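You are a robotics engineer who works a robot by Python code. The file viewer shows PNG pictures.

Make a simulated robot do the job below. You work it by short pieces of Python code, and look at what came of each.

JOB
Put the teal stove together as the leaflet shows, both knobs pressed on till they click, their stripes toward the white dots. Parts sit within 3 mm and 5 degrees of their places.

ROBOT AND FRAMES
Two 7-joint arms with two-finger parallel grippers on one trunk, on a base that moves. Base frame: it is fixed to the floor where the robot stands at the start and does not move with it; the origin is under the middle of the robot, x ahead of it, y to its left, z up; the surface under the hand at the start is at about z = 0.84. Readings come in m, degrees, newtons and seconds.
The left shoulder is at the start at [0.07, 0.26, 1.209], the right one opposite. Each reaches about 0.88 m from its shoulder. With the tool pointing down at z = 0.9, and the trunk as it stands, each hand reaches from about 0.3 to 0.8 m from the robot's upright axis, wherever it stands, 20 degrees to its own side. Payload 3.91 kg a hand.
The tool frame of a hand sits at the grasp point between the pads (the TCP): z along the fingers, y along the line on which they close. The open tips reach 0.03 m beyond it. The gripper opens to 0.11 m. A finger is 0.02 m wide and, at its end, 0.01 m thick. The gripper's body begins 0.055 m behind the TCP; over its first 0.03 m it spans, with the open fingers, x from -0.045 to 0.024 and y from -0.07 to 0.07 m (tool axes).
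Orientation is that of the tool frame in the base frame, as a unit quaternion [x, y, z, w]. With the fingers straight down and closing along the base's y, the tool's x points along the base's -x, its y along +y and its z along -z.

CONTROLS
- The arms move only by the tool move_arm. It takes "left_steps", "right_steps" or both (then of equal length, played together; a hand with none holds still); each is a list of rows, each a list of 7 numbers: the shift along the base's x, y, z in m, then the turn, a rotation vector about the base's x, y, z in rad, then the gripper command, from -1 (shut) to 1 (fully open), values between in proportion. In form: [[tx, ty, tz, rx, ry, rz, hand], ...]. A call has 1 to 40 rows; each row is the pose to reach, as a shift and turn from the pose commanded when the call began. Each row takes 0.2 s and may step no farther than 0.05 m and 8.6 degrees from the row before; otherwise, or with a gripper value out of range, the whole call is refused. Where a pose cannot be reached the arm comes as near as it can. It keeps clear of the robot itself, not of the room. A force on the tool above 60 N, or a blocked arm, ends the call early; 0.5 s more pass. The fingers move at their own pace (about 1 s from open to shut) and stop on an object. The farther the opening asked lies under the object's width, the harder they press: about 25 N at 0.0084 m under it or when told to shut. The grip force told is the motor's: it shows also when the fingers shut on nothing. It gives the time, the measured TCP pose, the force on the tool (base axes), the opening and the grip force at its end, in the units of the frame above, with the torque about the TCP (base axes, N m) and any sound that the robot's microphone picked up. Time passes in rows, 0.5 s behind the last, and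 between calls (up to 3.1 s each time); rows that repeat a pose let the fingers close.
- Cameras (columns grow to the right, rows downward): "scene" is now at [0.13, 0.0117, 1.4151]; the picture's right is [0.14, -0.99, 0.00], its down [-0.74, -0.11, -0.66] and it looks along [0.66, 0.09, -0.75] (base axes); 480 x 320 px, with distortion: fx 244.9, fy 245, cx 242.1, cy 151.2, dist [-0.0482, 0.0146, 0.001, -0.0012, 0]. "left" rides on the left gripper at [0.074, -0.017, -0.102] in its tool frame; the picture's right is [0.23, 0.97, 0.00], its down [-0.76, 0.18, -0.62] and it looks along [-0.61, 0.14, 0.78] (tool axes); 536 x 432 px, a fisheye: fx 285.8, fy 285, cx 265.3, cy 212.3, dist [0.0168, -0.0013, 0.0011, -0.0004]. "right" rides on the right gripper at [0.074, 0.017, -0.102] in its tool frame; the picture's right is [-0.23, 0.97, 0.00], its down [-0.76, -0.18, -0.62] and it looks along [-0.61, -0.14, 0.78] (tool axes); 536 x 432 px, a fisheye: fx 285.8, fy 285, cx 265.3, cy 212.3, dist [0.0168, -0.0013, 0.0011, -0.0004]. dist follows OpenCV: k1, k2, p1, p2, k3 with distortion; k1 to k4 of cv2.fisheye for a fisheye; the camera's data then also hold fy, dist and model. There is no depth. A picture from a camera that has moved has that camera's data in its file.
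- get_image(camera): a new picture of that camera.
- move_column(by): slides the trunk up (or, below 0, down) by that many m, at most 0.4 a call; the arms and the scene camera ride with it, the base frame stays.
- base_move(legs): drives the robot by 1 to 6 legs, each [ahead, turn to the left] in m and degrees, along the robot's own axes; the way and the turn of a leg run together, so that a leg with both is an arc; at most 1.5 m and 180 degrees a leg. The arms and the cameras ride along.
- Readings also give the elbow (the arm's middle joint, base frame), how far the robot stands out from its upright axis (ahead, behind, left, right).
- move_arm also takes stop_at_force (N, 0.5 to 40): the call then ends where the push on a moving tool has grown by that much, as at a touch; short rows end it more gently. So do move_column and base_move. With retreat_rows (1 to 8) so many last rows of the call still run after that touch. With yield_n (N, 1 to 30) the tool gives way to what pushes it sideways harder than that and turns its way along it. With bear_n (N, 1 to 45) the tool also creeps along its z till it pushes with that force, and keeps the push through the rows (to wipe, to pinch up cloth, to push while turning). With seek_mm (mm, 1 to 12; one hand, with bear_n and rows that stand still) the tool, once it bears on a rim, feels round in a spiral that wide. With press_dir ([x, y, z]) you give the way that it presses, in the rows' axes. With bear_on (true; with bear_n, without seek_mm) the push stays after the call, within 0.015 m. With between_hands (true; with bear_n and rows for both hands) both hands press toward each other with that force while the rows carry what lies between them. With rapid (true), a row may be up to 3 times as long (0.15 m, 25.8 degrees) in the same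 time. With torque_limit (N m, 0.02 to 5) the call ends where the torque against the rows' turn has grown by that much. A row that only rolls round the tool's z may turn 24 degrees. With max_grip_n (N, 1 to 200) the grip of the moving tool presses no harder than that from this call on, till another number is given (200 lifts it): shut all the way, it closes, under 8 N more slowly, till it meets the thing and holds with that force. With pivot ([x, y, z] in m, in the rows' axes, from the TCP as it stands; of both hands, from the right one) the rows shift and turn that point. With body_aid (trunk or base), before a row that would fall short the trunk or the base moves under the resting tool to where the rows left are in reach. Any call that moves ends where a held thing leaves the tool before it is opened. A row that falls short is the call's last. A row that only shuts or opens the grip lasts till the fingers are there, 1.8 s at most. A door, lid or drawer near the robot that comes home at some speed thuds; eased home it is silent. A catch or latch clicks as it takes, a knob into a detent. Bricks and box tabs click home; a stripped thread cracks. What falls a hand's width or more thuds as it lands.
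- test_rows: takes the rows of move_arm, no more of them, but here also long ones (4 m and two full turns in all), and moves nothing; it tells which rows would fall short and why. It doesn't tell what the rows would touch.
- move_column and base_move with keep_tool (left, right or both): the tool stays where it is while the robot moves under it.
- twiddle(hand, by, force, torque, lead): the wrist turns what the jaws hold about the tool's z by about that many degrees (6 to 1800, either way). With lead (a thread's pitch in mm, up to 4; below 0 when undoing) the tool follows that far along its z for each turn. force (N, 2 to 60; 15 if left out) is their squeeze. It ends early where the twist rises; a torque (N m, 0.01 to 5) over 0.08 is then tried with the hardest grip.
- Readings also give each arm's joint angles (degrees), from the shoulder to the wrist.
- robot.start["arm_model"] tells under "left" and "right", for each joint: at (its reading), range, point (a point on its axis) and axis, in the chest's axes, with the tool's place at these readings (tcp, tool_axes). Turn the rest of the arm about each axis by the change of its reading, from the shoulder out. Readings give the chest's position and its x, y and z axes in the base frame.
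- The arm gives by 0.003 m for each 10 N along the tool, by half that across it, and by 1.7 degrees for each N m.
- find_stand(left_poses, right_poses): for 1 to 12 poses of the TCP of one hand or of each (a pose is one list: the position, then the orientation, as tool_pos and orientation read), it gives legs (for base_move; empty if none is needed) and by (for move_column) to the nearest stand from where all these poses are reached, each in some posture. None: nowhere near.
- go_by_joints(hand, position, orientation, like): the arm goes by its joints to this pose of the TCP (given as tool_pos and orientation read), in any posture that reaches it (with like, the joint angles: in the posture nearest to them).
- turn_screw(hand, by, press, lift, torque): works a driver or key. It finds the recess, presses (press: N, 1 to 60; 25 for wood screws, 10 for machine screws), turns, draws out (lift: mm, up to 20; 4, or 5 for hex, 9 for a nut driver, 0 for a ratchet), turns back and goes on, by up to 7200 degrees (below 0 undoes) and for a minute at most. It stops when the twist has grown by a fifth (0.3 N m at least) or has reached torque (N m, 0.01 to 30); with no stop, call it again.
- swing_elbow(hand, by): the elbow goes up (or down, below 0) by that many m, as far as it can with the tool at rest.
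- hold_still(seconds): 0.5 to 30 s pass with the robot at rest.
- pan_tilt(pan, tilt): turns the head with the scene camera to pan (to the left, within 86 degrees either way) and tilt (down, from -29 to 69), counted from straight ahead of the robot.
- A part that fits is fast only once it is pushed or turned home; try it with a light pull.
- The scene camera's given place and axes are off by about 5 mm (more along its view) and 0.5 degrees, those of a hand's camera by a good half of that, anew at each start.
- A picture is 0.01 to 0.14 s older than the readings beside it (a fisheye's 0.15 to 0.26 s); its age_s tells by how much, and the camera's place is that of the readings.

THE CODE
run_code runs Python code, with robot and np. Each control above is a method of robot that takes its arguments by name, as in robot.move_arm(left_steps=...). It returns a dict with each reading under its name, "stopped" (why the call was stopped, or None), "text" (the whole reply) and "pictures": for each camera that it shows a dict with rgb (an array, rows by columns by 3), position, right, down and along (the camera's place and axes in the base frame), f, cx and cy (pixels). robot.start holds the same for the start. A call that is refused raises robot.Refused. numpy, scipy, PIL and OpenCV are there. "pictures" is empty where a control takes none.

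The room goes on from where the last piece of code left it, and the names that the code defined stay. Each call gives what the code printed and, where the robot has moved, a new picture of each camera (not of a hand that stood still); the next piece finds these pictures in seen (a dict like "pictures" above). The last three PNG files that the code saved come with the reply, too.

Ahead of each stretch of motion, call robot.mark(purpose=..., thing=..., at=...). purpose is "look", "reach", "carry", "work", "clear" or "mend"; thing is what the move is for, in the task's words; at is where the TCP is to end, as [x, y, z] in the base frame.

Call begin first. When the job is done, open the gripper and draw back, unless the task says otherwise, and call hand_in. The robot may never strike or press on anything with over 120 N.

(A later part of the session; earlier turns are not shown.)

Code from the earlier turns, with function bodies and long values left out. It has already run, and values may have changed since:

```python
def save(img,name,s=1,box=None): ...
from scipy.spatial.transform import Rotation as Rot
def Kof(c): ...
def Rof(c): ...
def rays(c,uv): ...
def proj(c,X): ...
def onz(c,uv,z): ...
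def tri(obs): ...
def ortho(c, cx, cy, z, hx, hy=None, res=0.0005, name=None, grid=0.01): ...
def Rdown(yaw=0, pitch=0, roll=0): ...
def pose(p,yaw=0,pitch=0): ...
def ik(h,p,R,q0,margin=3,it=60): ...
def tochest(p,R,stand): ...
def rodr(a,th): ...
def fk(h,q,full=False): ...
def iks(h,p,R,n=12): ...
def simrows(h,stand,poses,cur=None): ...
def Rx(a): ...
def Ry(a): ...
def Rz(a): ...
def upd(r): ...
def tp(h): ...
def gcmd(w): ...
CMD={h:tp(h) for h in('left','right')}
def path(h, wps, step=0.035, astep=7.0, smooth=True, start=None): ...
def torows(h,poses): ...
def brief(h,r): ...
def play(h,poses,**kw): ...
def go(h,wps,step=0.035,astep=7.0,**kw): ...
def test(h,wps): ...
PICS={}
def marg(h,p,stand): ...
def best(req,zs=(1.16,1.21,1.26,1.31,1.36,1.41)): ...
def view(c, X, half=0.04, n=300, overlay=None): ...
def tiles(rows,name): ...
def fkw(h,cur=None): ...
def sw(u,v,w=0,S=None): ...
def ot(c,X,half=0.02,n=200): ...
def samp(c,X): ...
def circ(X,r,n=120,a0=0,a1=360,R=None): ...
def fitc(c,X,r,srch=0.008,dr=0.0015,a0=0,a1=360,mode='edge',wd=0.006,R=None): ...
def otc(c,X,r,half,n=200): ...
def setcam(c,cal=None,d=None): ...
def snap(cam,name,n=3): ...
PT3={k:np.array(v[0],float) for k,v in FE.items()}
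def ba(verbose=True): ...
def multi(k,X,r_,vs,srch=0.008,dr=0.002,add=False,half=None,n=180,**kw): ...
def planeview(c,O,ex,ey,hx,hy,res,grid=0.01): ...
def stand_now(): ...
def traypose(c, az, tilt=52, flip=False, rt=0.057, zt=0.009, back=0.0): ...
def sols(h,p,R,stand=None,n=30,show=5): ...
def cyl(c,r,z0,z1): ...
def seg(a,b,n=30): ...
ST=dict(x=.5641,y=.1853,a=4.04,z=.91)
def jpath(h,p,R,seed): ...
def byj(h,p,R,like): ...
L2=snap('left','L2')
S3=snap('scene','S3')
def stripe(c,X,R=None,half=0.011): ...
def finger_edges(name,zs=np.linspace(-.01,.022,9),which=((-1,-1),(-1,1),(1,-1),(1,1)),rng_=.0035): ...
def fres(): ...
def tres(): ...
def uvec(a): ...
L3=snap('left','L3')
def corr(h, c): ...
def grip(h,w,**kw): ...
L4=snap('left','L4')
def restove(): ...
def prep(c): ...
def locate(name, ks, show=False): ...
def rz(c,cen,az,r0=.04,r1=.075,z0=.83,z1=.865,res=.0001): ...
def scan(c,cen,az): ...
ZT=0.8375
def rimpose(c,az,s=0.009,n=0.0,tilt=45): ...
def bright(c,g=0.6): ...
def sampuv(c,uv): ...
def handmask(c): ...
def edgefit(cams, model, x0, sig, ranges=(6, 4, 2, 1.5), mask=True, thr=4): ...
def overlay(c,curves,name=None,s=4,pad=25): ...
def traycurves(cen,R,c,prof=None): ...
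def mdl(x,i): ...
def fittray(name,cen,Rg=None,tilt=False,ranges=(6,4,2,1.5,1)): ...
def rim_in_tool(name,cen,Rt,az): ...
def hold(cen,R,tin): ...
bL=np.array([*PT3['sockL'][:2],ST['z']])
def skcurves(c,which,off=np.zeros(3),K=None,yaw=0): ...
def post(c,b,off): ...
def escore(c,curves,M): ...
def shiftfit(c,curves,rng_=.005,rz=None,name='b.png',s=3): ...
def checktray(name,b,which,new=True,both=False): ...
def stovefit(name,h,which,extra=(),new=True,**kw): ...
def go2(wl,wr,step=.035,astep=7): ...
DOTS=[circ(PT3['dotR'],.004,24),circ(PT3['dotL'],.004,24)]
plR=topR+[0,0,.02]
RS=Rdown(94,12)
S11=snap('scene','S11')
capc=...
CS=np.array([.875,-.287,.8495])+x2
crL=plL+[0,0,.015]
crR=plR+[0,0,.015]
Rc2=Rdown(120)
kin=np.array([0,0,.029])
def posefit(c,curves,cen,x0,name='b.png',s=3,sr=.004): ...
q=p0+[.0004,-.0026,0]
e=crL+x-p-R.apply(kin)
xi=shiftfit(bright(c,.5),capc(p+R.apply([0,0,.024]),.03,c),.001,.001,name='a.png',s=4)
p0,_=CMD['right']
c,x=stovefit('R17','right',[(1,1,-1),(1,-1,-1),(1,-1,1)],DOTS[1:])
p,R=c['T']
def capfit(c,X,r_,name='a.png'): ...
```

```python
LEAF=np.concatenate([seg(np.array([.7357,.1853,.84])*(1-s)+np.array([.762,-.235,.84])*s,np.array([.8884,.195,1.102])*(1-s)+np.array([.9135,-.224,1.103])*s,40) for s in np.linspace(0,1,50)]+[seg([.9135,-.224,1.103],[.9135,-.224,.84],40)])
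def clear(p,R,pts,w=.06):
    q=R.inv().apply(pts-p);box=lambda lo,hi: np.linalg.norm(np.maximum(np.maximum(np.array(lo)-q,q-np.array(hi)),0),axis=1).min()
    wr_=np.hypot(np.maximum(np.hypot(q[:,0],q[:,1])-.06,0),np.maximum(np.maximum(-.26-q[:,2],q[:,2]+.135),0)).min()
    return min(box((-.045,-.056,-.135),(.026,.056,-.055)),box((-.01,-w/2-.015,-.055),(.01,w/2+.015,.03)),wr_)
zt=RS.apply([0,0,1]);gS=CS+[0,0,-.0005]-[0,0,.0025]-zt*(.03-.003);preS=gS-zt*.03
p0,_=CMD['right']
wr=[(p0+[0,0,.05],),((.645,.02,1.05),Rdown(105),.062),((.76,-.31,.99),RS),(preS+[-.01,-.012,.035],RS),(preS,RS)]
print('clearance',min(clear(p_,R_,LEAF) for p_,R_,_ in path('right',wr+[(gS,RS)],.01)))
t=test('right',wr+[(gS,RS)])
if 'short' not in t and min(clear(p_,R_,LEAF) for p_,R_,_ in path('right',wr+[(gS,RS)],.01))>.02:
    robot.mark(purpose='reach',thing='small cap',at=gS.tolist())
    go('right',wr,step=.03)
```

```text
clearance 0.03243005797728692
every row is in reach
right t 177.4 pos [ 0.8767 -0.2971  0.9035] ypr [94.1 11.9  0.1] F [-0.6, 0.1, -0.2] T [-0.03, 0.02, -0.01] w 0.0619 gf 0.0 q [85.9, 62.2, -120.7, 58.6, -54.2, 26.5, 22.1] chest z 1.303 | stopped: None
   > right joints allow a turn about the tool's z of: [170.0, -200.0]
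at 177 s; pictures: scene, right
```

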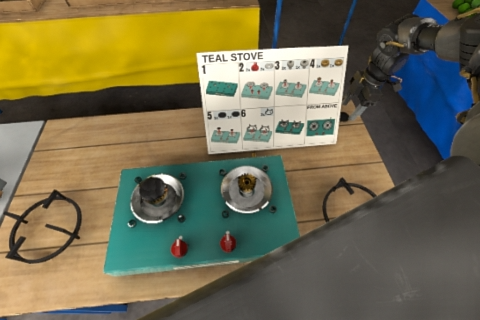

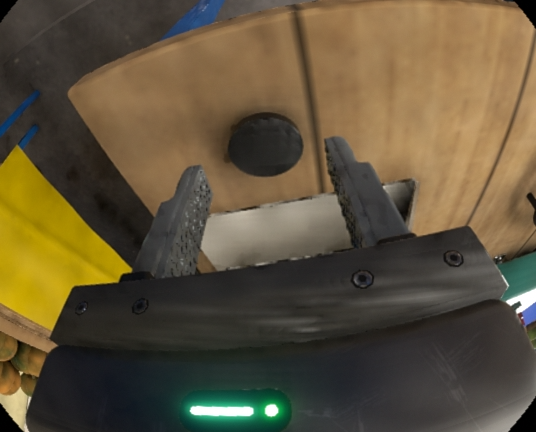

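```python
c=snap('right','R18');x=shiftfit(bright(c,.5),capc(CS,.022,c),.004,.003,name='c.png',s=5);print(x,corr('right',c));xS=x+corr('right',c)
c2,x2=stovefit('L33','left',[(1,-1,1),(1,-1,-1),(-1,-1,1)],DOTS,rz=.002)
S13=snap('scene','S13');xs=shiftfit(S13,skcurves(S13,[(1,-1,1),(1,-1,-1),(-1,-1,1),(1,1,-1)])+DOTS,.003,.00001,name=None)
cams=[bright(c2,.5),bright(PICS['R17'],.5)];offs=[x2,np.array([-.0002,-.001,.001])]
m=lambda x,i: capc(crL+offs[i]+[0,0,.005]+x,.03,cams[i])[:2]
xx=edgefit(cams,m,[0,0,0],[.003]*3,ranges=(2,1.5,1));print('large cap off its place',xx);overlay(cams[0],m(xx,0),'a.png',8)
```

```text
fit n 120 median px 0.14
[-0.0001  0.      0.0001] [0.0001 0.0004 0.0004]
  fit n 259 median px 0.24
stove offset [ 0.0007 -0.0015  0.0033]
  fit n 321 median px 0.26
  fit n 190 median px 0.2
large cap off its place [0.0002 0.     0.0004]
at 177 s; pictures: c.png, b.png, a.png
```

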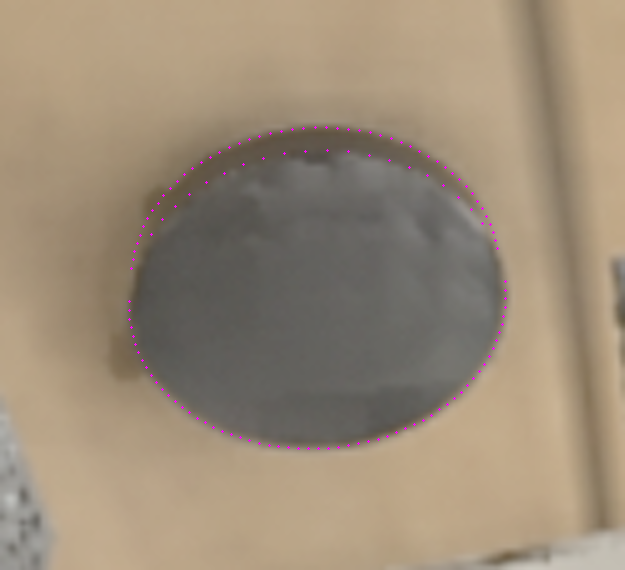

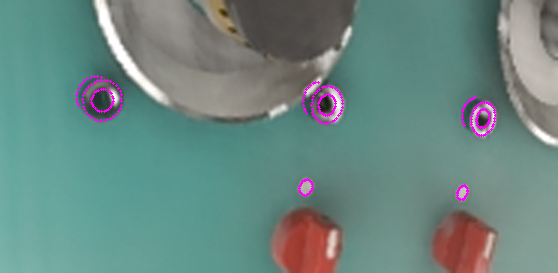

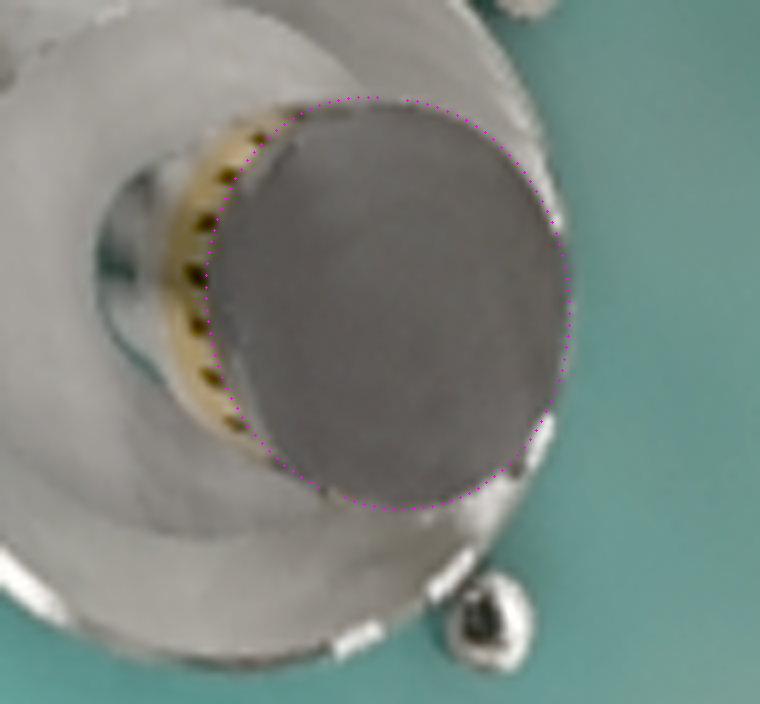

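```python
g=gS+xS
go('right',[(g,RS)],step=.012);grip('right',0)
robot.mark(purpose='carry',thing='small cap',at=(crR+[0,0,.029]).tolist())
go('right',[(g-zt*.04,)],step=.015)
c=snap('right','R19');p,R=c['T'];kS=RS.inv().apply(CS-gS)
xi=capfit(c,p+R.apply(kS),.022);print(kS,R.inv().apply(xi[:3]))
```

```text
right t 178.6 pos [ 0.8751 -0.2898  0.8761] ypr [94.1 11.9  0.1] F [0.3, 0.0, -1.5] T [0.0, 0.0, -0.02] w 0.0619 gf 0.0 q [81.2, 60.3, -119.5, 56.7, -50.7, 26.6, 23.3] chest z 1.303 | stopped: None
   > right joints allow a turn about the tool's z of: [170.0, -210.0]
right t 179.8 pos [ 0.8749 -0.29    0.8757] ypr [94.1 11.9  0.1] F [-0.1, 0.2, 0.6] T [0.01, 0.03, 0.01] w 0.0422 gf 24.6 q [81.1, 60.3, -119.5, 56.6, -50.6, 26.6, 23.3] chest z 1.303 | stopped: None
   > left_mean force: [0.35, -0.13, -0.04]
   > right_mean force: [-0.16, -0.41, 0.32]
   > right joints allow a turn about the tool's z of: [170.0, -210.0]
right t 181.0 pos [ 0.8766 -0.2982  0.9139] ypr [94.1 11.9  0.1] F [-0.5, 0.0, 0.1] T [0.02, 0.01, -0.02] w 0.0422 gf 25.0 q [87.2, 63.0, -119.6, 59.6, -56.5, 25.7, 21.4] chest z 1.303 | stopped: None
   > right joints allow a turn about the tool's z of: [170.0, -200.0]
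  fit n 90 median px 0.24
  fit n 93 median px 0.23
cap shift [-0.     -0.0001 -0.0009] | with tilt [-0.     -0.0002 -0.0008] [-0.0506  0.2158]
[-0.0006  0.      0.0241] [0.0003 0.     0.0008]
at 181 s; pictures: scene, right, a.png
```

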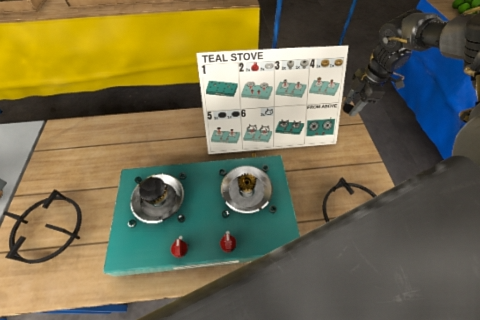

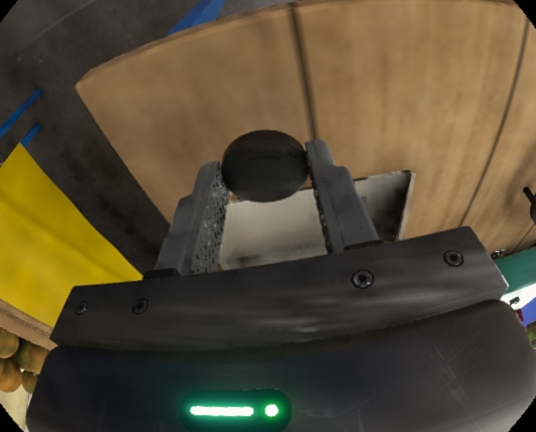

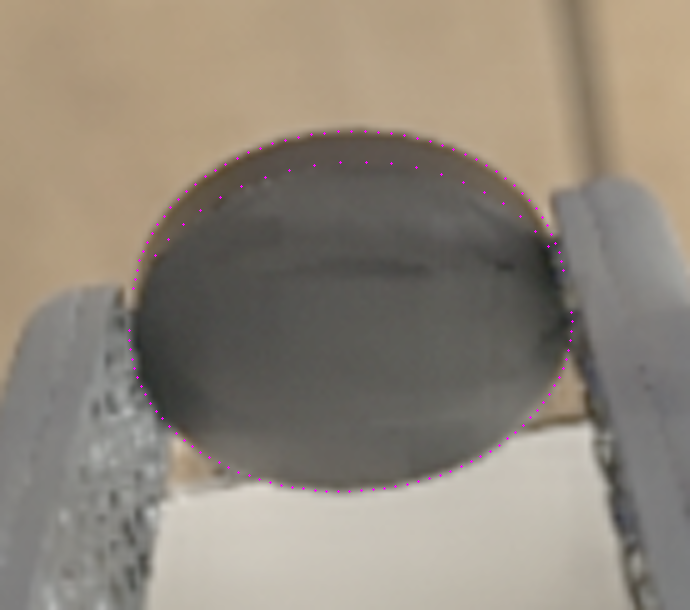

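```python
kS=kS+R.inv().apply(xi[:3]);RS2=Rdown(130,12)
wr=[(preS+[-.02,-.016,.045],RS),((.76,-.31,.99),RS),((.64,-.04,1.04),Rdown(122,12)),hold(crR+[.005,-.01,.04],RS2,kS),hold(crR+[0,0,.017],RS2,kS)]
cl=min(clear(p_,R_,LEAF) for p_,R_,_ in path('right',wr,.01));print(cl)
t=test('right',wr+[hold(crR,RS2,kS)])
if 'short' not in t and cl>.02: go('right',wr,step=.03)
```

```text
0.04179051347414076
every row is in reach
right t 185.6 pos [0.5767 0.0708 1.0022] ypr [129.8  11.9   0.3] F [0.5, 0.1, 0.3] T [0.0, 0.03, 0.02] w 0.0422 gf 25.2 q [96.6, 32.9, -109.2, 135.7, -63.2, -5.7, 83.1] chest z 1.2985 | stopped: None
   > right joints allow a turn about the tool's z of: [90.0, -250.0]
at 186 s; pictures: scene, right
```

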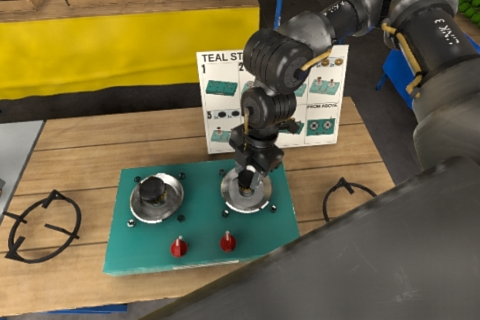

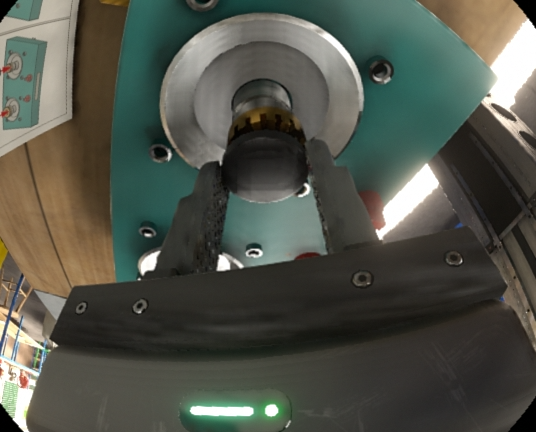

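```python
WR4=[(-1,1,1),(-1,1,-1),(-1,-1,1),(-1,-1,-1)]
c,x=stovefit('R10','right',WR4,DOTS[:1],new=False,rz=.002);C,rr=fitc(c,crR+x,.0215,srch=.003,dr=.001);print('crown off',C-crR-x,rr)
c,x=stovefit('R20','right',WR4,DOTS);p,R=c['T']
xi=capfit(c,p+R.apply(kS),.022);print(R.inv().apply(xi[:3]))
C,rr=fitc(c,plR+x,.022,srch=.002,dr=.00005,a0=-110,a1=10);print('crown',C-plR-x)
e=crR+[0,0,.005]+x-p-R.apply(kS);print(e)
```

```text
fit n 296 median px 0.29
stove offset [ 0.0002 -0.0001  0.0001]
crown off [-0.0008 -0.0005  0.    ] 0.021736258761286074
  fit n 186 median px 0.26
stove offset [-0.0009 -0.      0.0015]
  fit n 73 median px 0.24
  fit n 79 median px 0.23
cap shift [ 0.0005 -0.0013  0.0018] | with tilt [ 0.0002 -0.0006  0.0006] [1.4636 1.1199]
[ 0.0004  0.0002 -0.0007]
crown [-0.0011 -0.0001  0.    ]
[-0.0009  0.0001 -0.0092]
at 186 s; pictures: b.png, a.png
```

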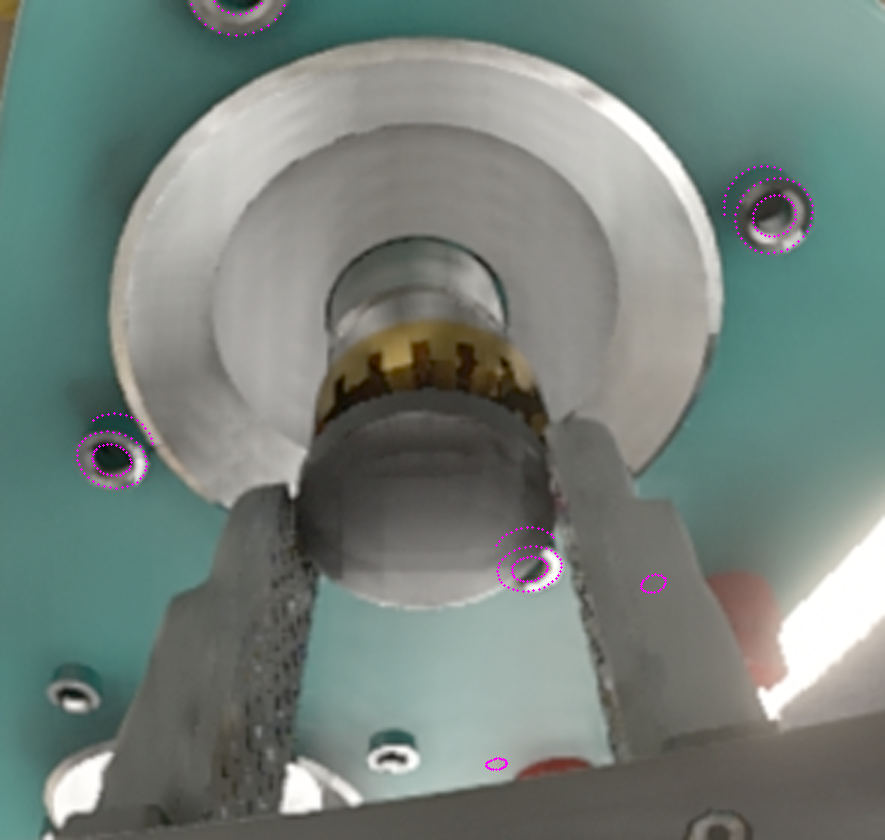

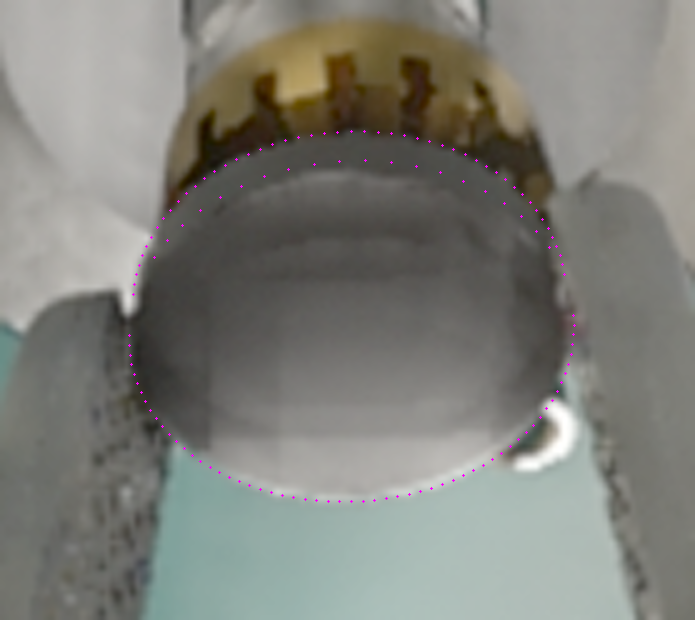

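```python
p0,_=CMD['right'];q=p0+[-.0018,0,-.0005]
r=play('right',[(q,RS2,-1)]+path('right',[(q-[0,0,.013],)],step=.002,start=(q,RS2)),stop_at_force=3)
c,x=stovefit('R21','right',WR4,DOTS);p,R=c['T']
xi=capfit(c,p+R.apply(kS),.022);print(R.inv().apply(xi[:3]))
e=crR+[0,0,.005]+x-p-R.apply(kS);print(e)
```

```text
right t 187.6 pos [0.5756 0.0702 0.9967] ypr [129.8  11.8   0.3] F [-0.2, 0.3, 0.2] T [-0.04, 0.01, -0.01] w 0.0422 gf 25.3 q [95.5, 32.6, -109.5, 135.6, -63.1, -6.8, 82.9] chest z 1.3009 | stopped: stopped in row 8 (right hand): the force on the tool changed by as much as was asked; the commanded pose now lies on the row's line, as far along as the tool got
   > right joints allow a turn about the tool's z of: [90.0, -250.0]
   > stopped in row 8 (right hand): the force on the tool changed by as much as was asked; the commanded pose now lies on the row's line, as far along as the tool got
  fit n 199 median px 0.32
stove offset [-0.0006  0.0004  0.0009]
  fit n 75 median px 0.23
  fit n 78 median px 0.26
cap shift [ 0.0012 -0.0019  0.0026] | with tilt [ 0.0009 -0.0013  0.0017] [0.2781 1.4366]
[ 0.0012  0.0001 -0.002 ]
[ 0.0016  0.0003 -0.0025]
at 188 s; pictures: scene, right, b.png, a.png
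```

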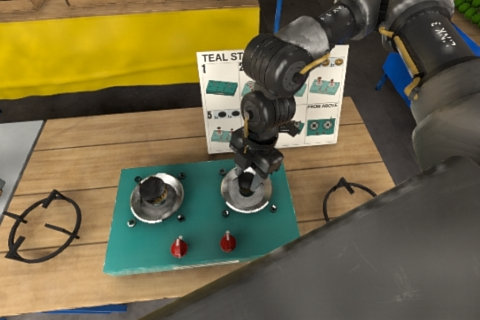

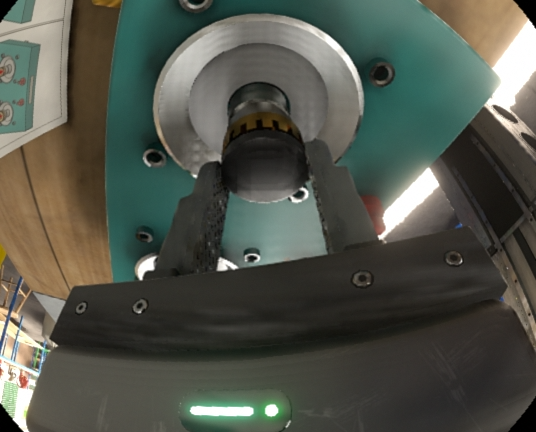

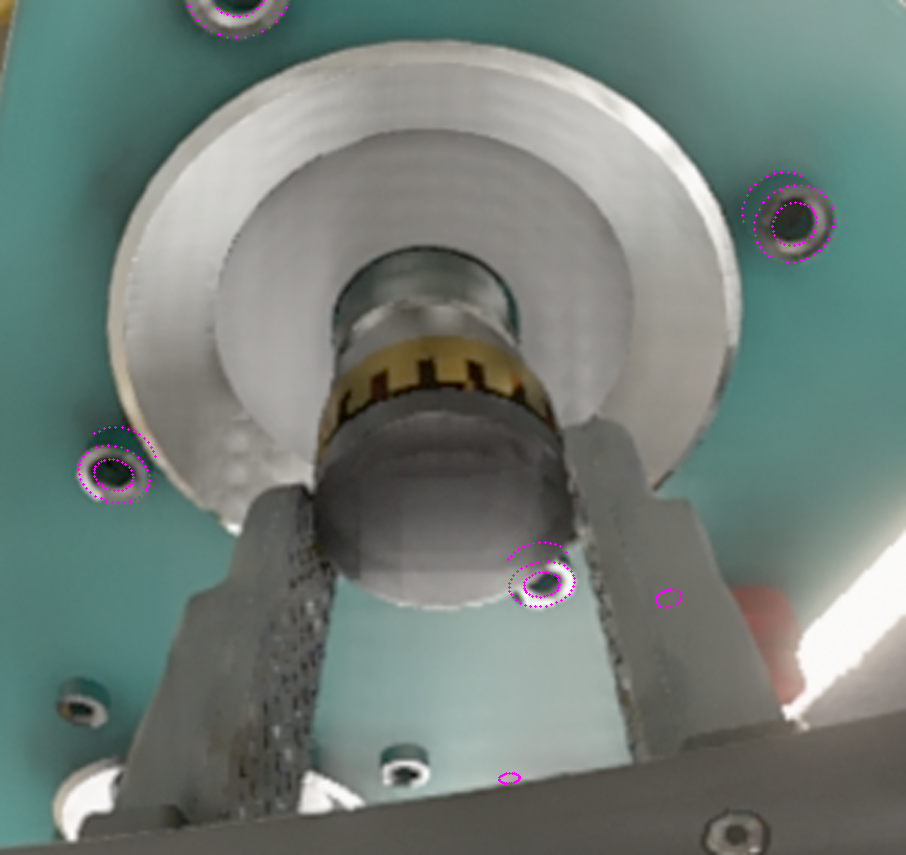

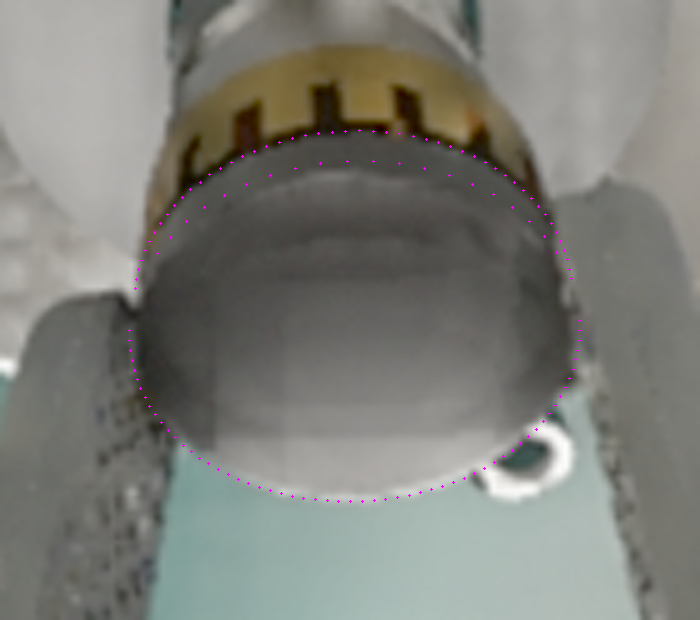

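```python
p0,_=CMD['right'];CMD['right']=(p0,RS2)
robot.mark(purpose='clear',thing='small cap',at=(p0+[0,0,.045]).tolist())
grip('right',.056)
```

```text
right t 188.2 pos [0.5759 0.0703 0.9966] ypr [129.8  11.8   0.2] F [-0.2, 0.5, -0.4] T [0.03, 0.03, 0.01] w 0.0566 gf 0.0 q [95.5, 32.6, -109.5, 135.6, -63.1, -6.9, 82.9] chest z 1.3009 | stopped: None
   > left_mean force: [-0.13, -0.11, 0.1]
   > right_mean force: [-0.07, -0.07, 0.31]
   > right joints allow a turn about the tool's z of: [90.0, -250.0]
at 188 s; pictures: scene, right
```

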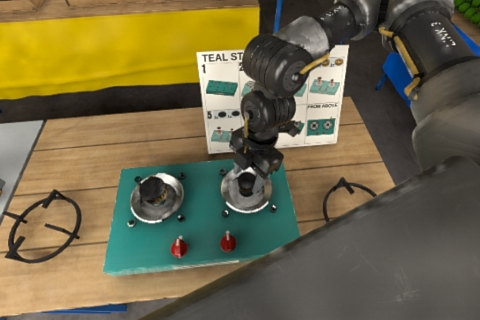

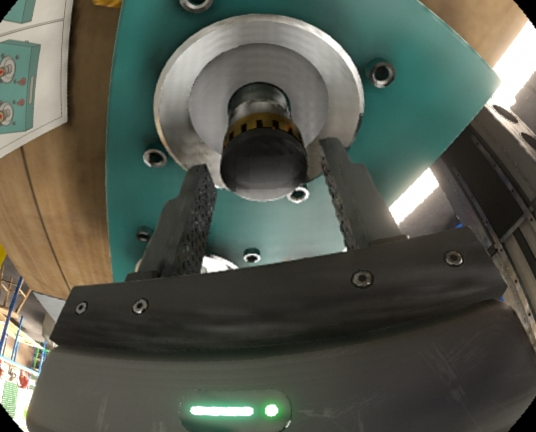

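```python
c,x=stovefit('R22','right',WR4,DOTS);capfit(c,crR+x+[0,0,.005],.022,'c.png')
cS=PT3['ringL'].copy()
def rzview(c,cen,az): return planeview(bright(c,.5),np.array([cen[0],cen[1],.88])+uvec(az)*.06,uvec(az),(0,0,-1),.04,.05,.0002)
tiles([[rzview(L4,cS,74.5),rzview(L3,cS,74.5),rzview(L2,cS,74.5)],[rzview(L2,cS,254.5),rzview(PICS['L33'],cS,254.5),rzview(PICS['L33'],cS,164.5)]],'a.png')
tiles([[planeview(bright(PICS[v],.5),(cS[0],cS[1],.91),(0,-1,0),(-1,0,0),.11,.11,.0003) for v in('L2','L33')]],'b.png')
```

```text
fit n 206 median px 0.33
stove offset [-0.0006  0.0005  0.001 ]
  fit n 100 median px 0.32
  fit n 108 median px 0.26
cap shift [-0.0005 -0.0017  0.003 ] | with tilt [-0.0007 -0.0013  0.0026] [0.6115 1.0537]
at 188 s; pictures: c.png, a.png, b.png
```

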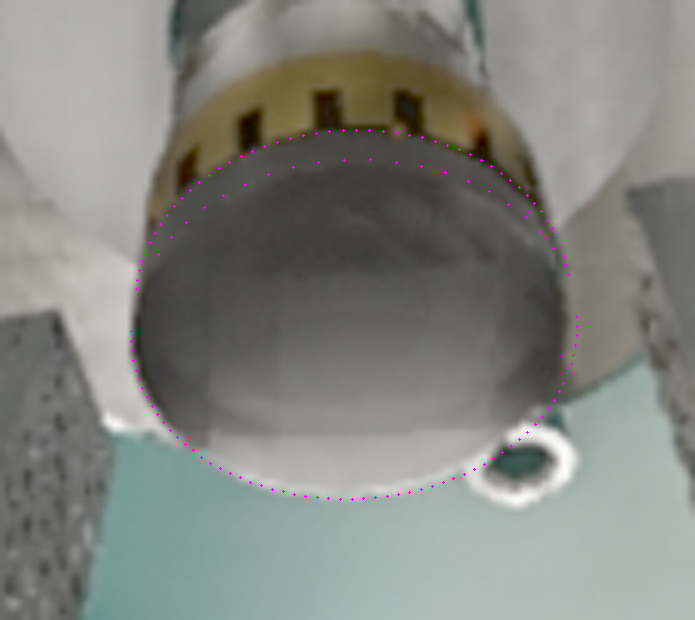

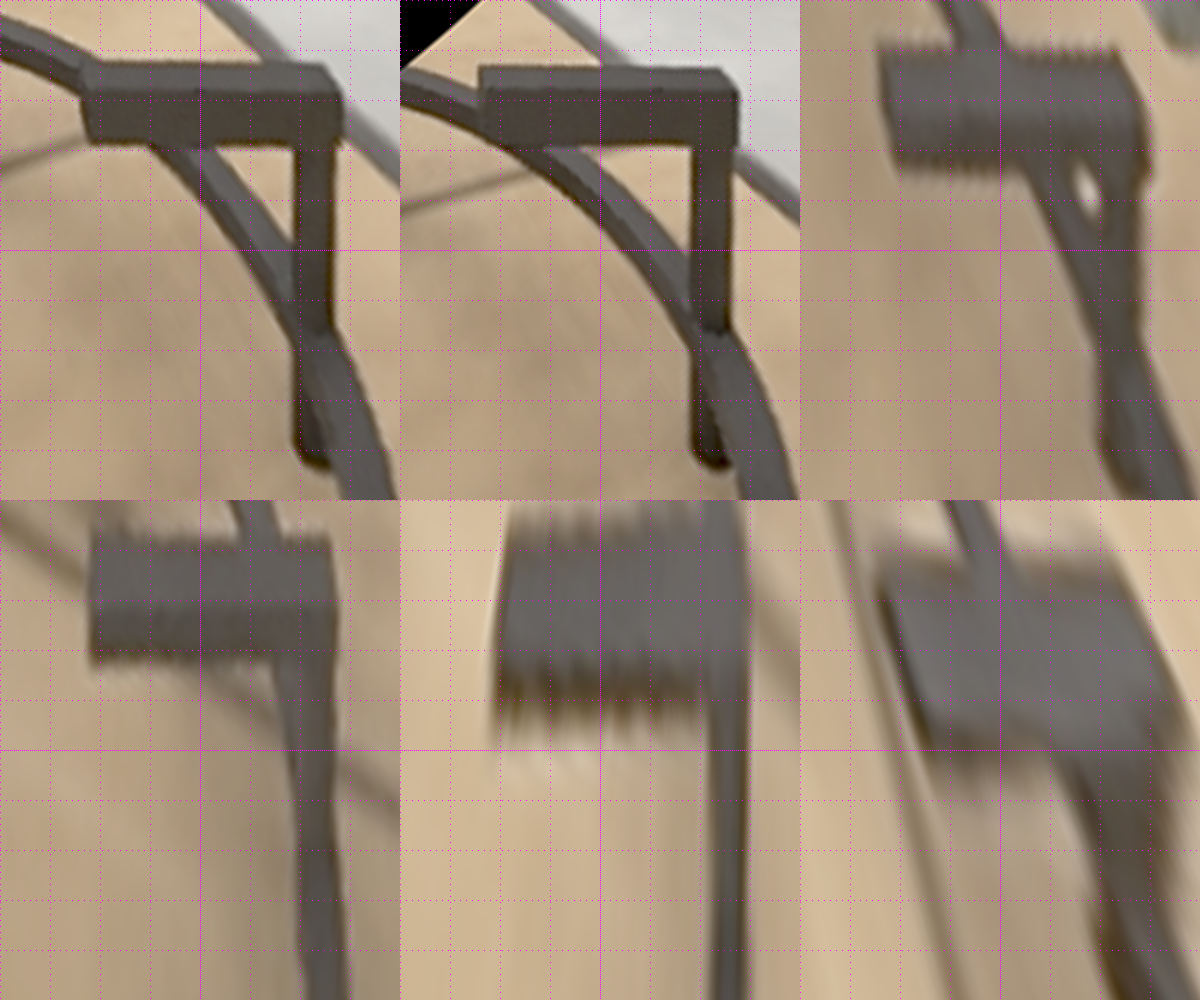

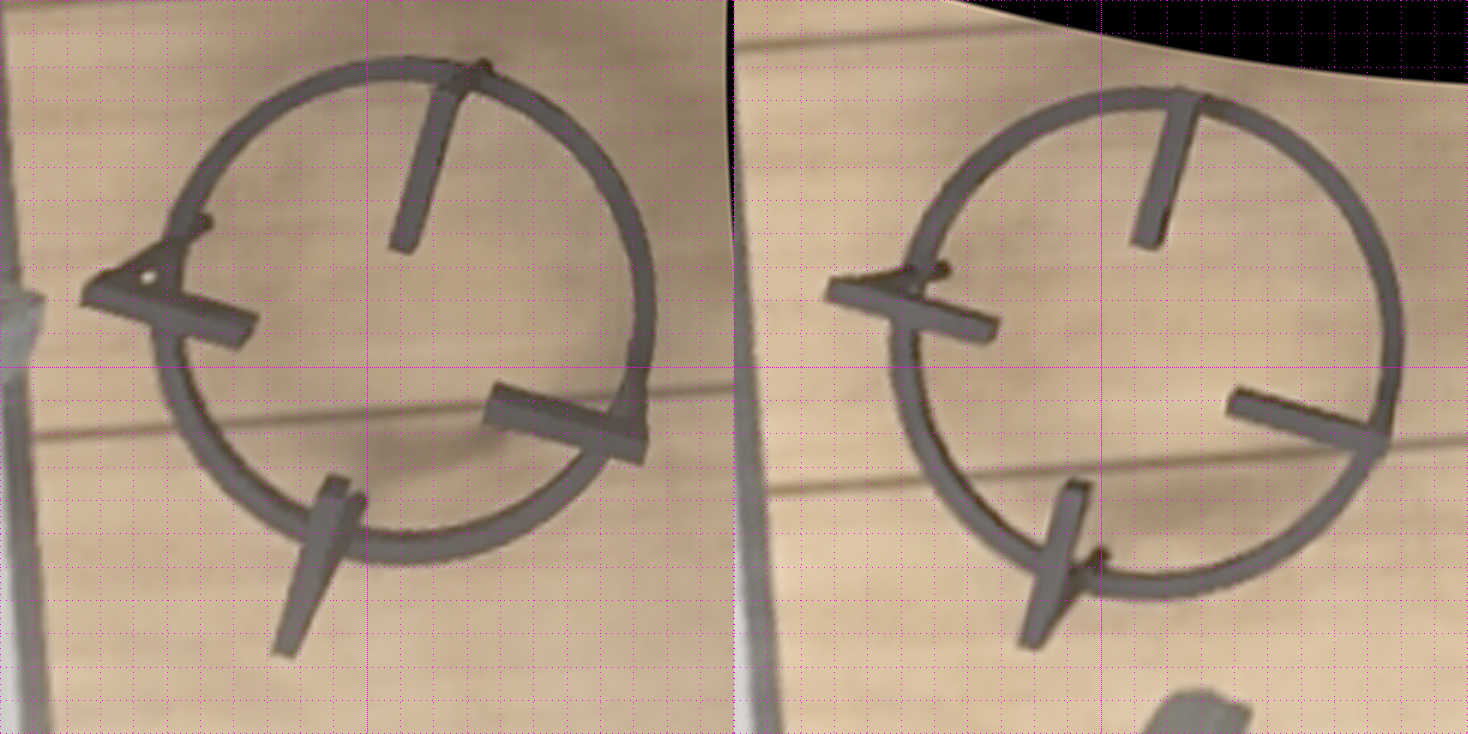

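```python
SP=dict(r0=.037,r1=.087,w=.007,h1=.077,h0=.066,rl=.083,dl=.004,rw=.0035,z0=.020,z1=.026)
def supc(cen,R,c,P=None,ref=None):
    # cen: middle of the feet; R: x along an arm; outline edges as seen from c
    P=P or SP;c0,R0_=ref or (cen,R);o=R0_.inv().apply(c['position']-c0);out=[]
    for k in range(4):
        u=uvec(90*k);t=uvec(90*k+90);Z=np.array([0,0,1.])
        for s in(-1,1):
            h=P['h0'] if s*(o@t)>P['w']/2 else P['h1']
            out.append(seg(u*(P['r0']+.002)+t*s*P['w']/2+Z*h,u*(P['r1']-.009)+t*s*P['w']/2+Z*h,16))
        for r_,s in((P['r0'],-1),(P['r1'],1)):
            h=P['h0'] if s*(o@u-r_)>0 else P['h1'];out.append(seg(u*r_-t*.002+Z*h,u*r_+t*.002+Z*h,5))
        d=o-u*P['rl'];n=np.array([-d[1],d[0],0]);n/=np.linalg.norm(n)
        if np.hypot(d[0],d[1])>.25*d[2]:
            for s in(-1,1): out+=[seg(u*P['rl']+s*n*P['dl']+Z*.004,u*P['rl']+s*n*P['dl']+Z*.014,5),seg(u*P['rl']+s*n*P['dl']+Z*.034,u*P['rl']+s*n*P['dl']+Z*.058,8)]
        for a0 in range(8,80,15):
            for s in(-1,1):
                r_=P['rl']+s*P['rw'];um=uvec(90*k+a0+7)
                out.append(circ((0,0,P['z0'] if s*(o@um-r_)>0 else P['z1']),r_,8,90*k+a0,90*k+a0+15))
    return [cen+R.apply(k) for k in out]
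cS=np.array([*PT3['ringL'][:2],ZT]);RZ=lambda a:Rot.from_euler('z',a,degrees=True)
cams=[bright(PICS[v],.5) for v in('L2','L3','L4','L33')];keys=list(SP)
def m(x,i): return supc(cS+x[11+3*i:14+3*i],RZ(x[10]),cams[i],dict(zip(keys,x[:10])),(cS,RZ(-15.5)))
x=edgefit(cams,m,list(SP.values())+[-15.5]+[0]*9+[0,-.001,.003],[.001]*5+[.0002]+[.001]*4+[1]+[.002,.002,.0005]*3+[.002]*3,ranges=(3,2,1.5,1));print(x)
SP=dict(zip(keys,x[:10]));aL=x[10];overlay(cams[0],m(x,0),'a.png',5)
p0,_=CMD['right']
RgL=Rdown(aL-180);gL=cS+uvec(aL)*.05+[0,0,SP['h0']+.03-.005]
wr=[(p0+[0,0,.05],),((.666,-.027,1.07),Rdown(144),.032)];wl=[(gL+[-.01,-.015,.11],RgL,.03),(gL+[0,0,.035],RgL)]
t=test('right',wr)+test('left',wl+[(gL,),(gL+[0,0,.15],),(bL+uvec(-41)*.05+[0,0,.17],Rdown(-221)),(bL+uvec(-41)*.05+[0,0,.09],)])
if 'short' not in t:
    robot.mark(purpose='reach',thing='left pan support',at=gL.tolist())
    go2(wl,wr,step=.03)
```

```text
fit n 1682 median px 0.13
[  0.0374   0.0869   0.0077   0.0766   0.0659   0.0831   0.0038   0.0038   0.0212   0.0287 -15.9796  -0.0003  -0.      -0.      -0.001   -0.0008   0.0002
  -0.0006  -0.0005   0.0009   0.      -0.0026  -0.0013]
every row is in reach
every row is in reach
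left t 190.5 pos [0.5551 0.5869 0.9632] ypr [163.9   0.3   0. ] F [0.8, -0.3, 0.0] T [0.0, 0.0, 0.0] w 0.031 gf 0.1 q [100.2, 35.7, -124.8, 94.3, -61.0, 6.3, -71.7] chest z 1.2994 | stopped: None
   > left joints allow a turn about the tool's z of: [100.0, -250.0]
   > right joints allow a turn about the tool's z of: [110.0, -220.0]
right t 190.5 pos [ 0.6659 -0.0272  1.0694] ypr [144.   -0.1   0.1] F [0.3, 1.1, 0.0] T [-0.01, -0.05, 0.01] w 0.0339 gf 0.0 q [114.9, 44.3, -117.7, 133.8, -71.1, 6.0, 55.5] chest z 1.2994 | stopped: None
   > left joints allow a turn about the tool's z of: [100.0, -250.0]
   > right joints allow a turn about the tool's z of: [110.0, -220.0]
at 191 s; pictures: scene, right, left, a.png
```

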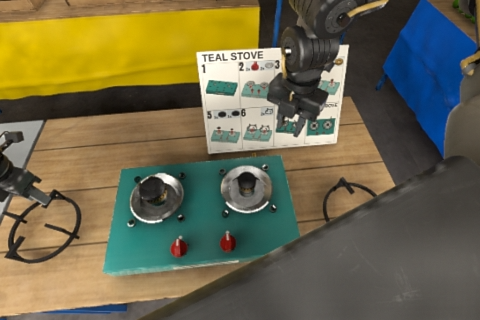

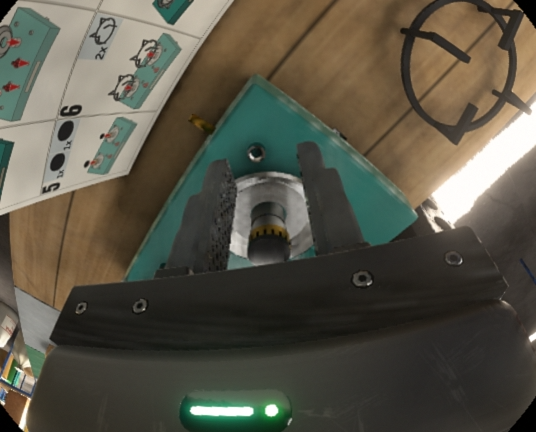

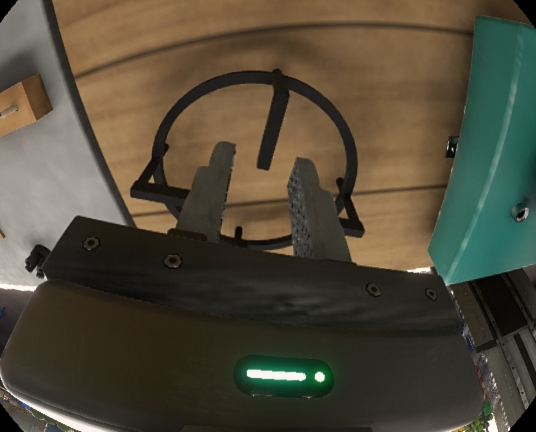

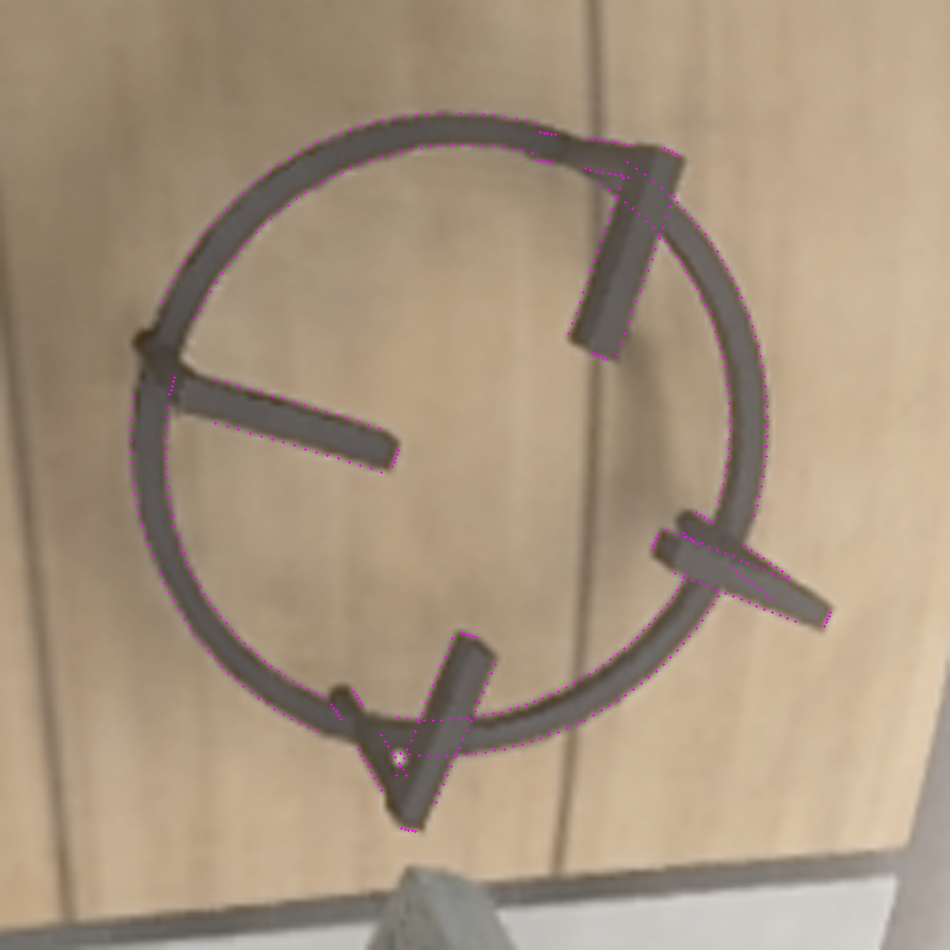

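```python
def supfit(c,cen,R,tilt=False,name='a.png',search=.004,ranges=(2,1.5,1)):
    cb=bright(c,.5);x0=shiftfit(cb,supc(cen,R,c),search,min(search,.003),name=None) if search else np.zeros(3)
    m=lambda x,i: supc(cen+x[:3],Rot.from_rotvec(x[3:])*R,c,ref=(cen,R))
    x=edgefit([cb],m,np.r_[x0,0,0,0],[.004]*3+([.05,.05,.03] if tilt else [1e-4,1e-4,.03]),ranges=ranges);overlay(cb,m(x,0),name,3)
    R2_=Rot.from_rotvec(x[3:])*R;print('support shift',x[:3],'yaw',np.degrees(np.arctan2(*R2_.apply([1,0,0])[1::-1])).round(2),'up',R2_.apply([0,0,1]));return cen+x[:3],R2_
c=snap('left','L34');cenS,RSup=supfit(c,cS,RZ(aL));print(corr('left',c))
c2,x2=stovefit('R23','right',[(-1,1,1),(-1,1,-1),(-1,-1,-1)],[],rz=.003)
cams=[bright(c2,.5),bright(PICS['R22'],.5)];offs=[x2,np.array([-.0006,.0005,.001])]
tiles([[view(cams[0],crR,.04,600,np.r_[circ(crR+x2,.022,60),circ(crR+x2+[0,0,.005],.022,60)])]],'c.png')
```

```text
fit n 307 median px 0.13
  fit n 310 median px 0.13
support shift [-0.0004 -0.0032  0.0003] yaw -15.94 up [-0.  0.  1.]
[-0.0004  0.0001  0.    ]
  fit n 72 median px 0.33
stove offset [-0.0002  0.0003 -0.0013]
at 191 s; pictures: a.png, b.png, c.png
```

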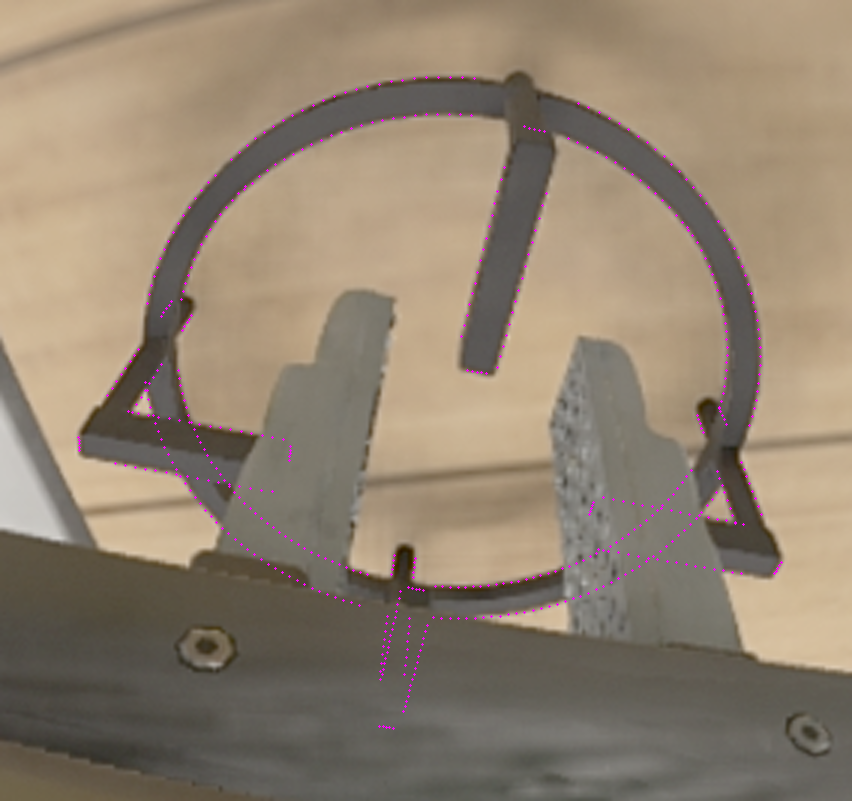

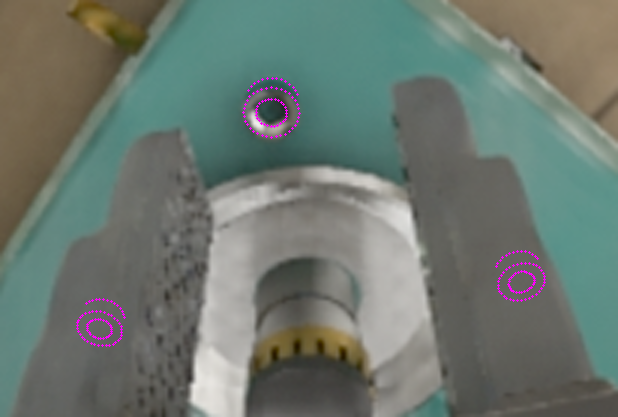

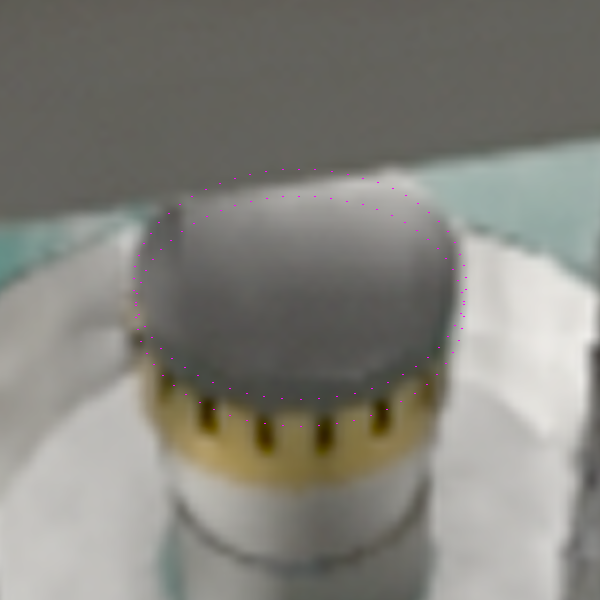

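```python
g=cenS+uvec(aL)*.049+[0,0,SP['h0']+.03-.005]+corr('left',c)
go('left',[(g+[0,0,.022],RgL),(g,RgL)],step=.012);grip('left',0)
robot.mark(purpose='carry',thing='left pan support',at=(bL+uvec(ST['a']-45)*.049+[0,0,.091]).tolist())
go('left',[(g+[0,0,.04],)],step=.012)
sin_=np.array([-.049,0,SP['h0']+.025]);sRin=RgL.inv()*RZ(aL)
c=snap('left','L35');p,R=c['T'];cen,Rs=supfit(c,p+R.apply(sin_),R*sRin,True,search=0,ranges=(8,6,4,3,2,1.5,1));print(R.inv().apply(cen-p))
```

```text
left t 191.8 pos [0.5528 0.5849 0.9299] ypr [163.9   0.2  -0.1] F [-0.5, 0.5, 0.8] T [-0.01, 0.02, 0.04] w 0.031 gf 0.0 q [96.1, 35.1, -125.2, 92.4, -58.4, 3.7, -72.5] chest z 1.299 | stopped: None
   > left joints allow a turn about the tool's z of: [100.0, -250.0]
left t 192.6 pos [0.5529 0.5844 0.9295] ypr [163.9   0.2  -0.1] F [2.4, -1.6, 1.3] T [0.01, 0.03, 0.0] w 0.0077 gf 24.6 q [96.1, 35.1, -125.2, 92.5, -58.4, 3.6, -72.5] chest z 1.299 | stopped: None
   > left_mean force: [0.44, -0.13, 0.44]
   > right_mean force: [-0.07, -0.22, -0.07]
   > left joints allow a turn about the tool's z of: [100.0, -250.0]
left t 194.0 pos [0.5503 0.5836 0.9693] ypr [163.9  -0.2   0.1] F [0.1, -0.4, -4.1] T [-0.05, -0.22, 0.0] w 0.0078 gf 25.3 q [100.6, 36.5, -123.6, 95.9, -61.9, 5.6, -71.0] chest z 1.2989 | stopped: None
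   > left joints allow a turn about the tool's z of: [100.0, -250.0]
  fit n 285 median px 0.13
support shift [-0.0002 -0.0005 -0.0009] yaw -16.12 up [-0.0122  0.0064  0.9999]
[-0.0491  0.0005  0.0918]
at 194 s; pictures: scene, left, a.png
```

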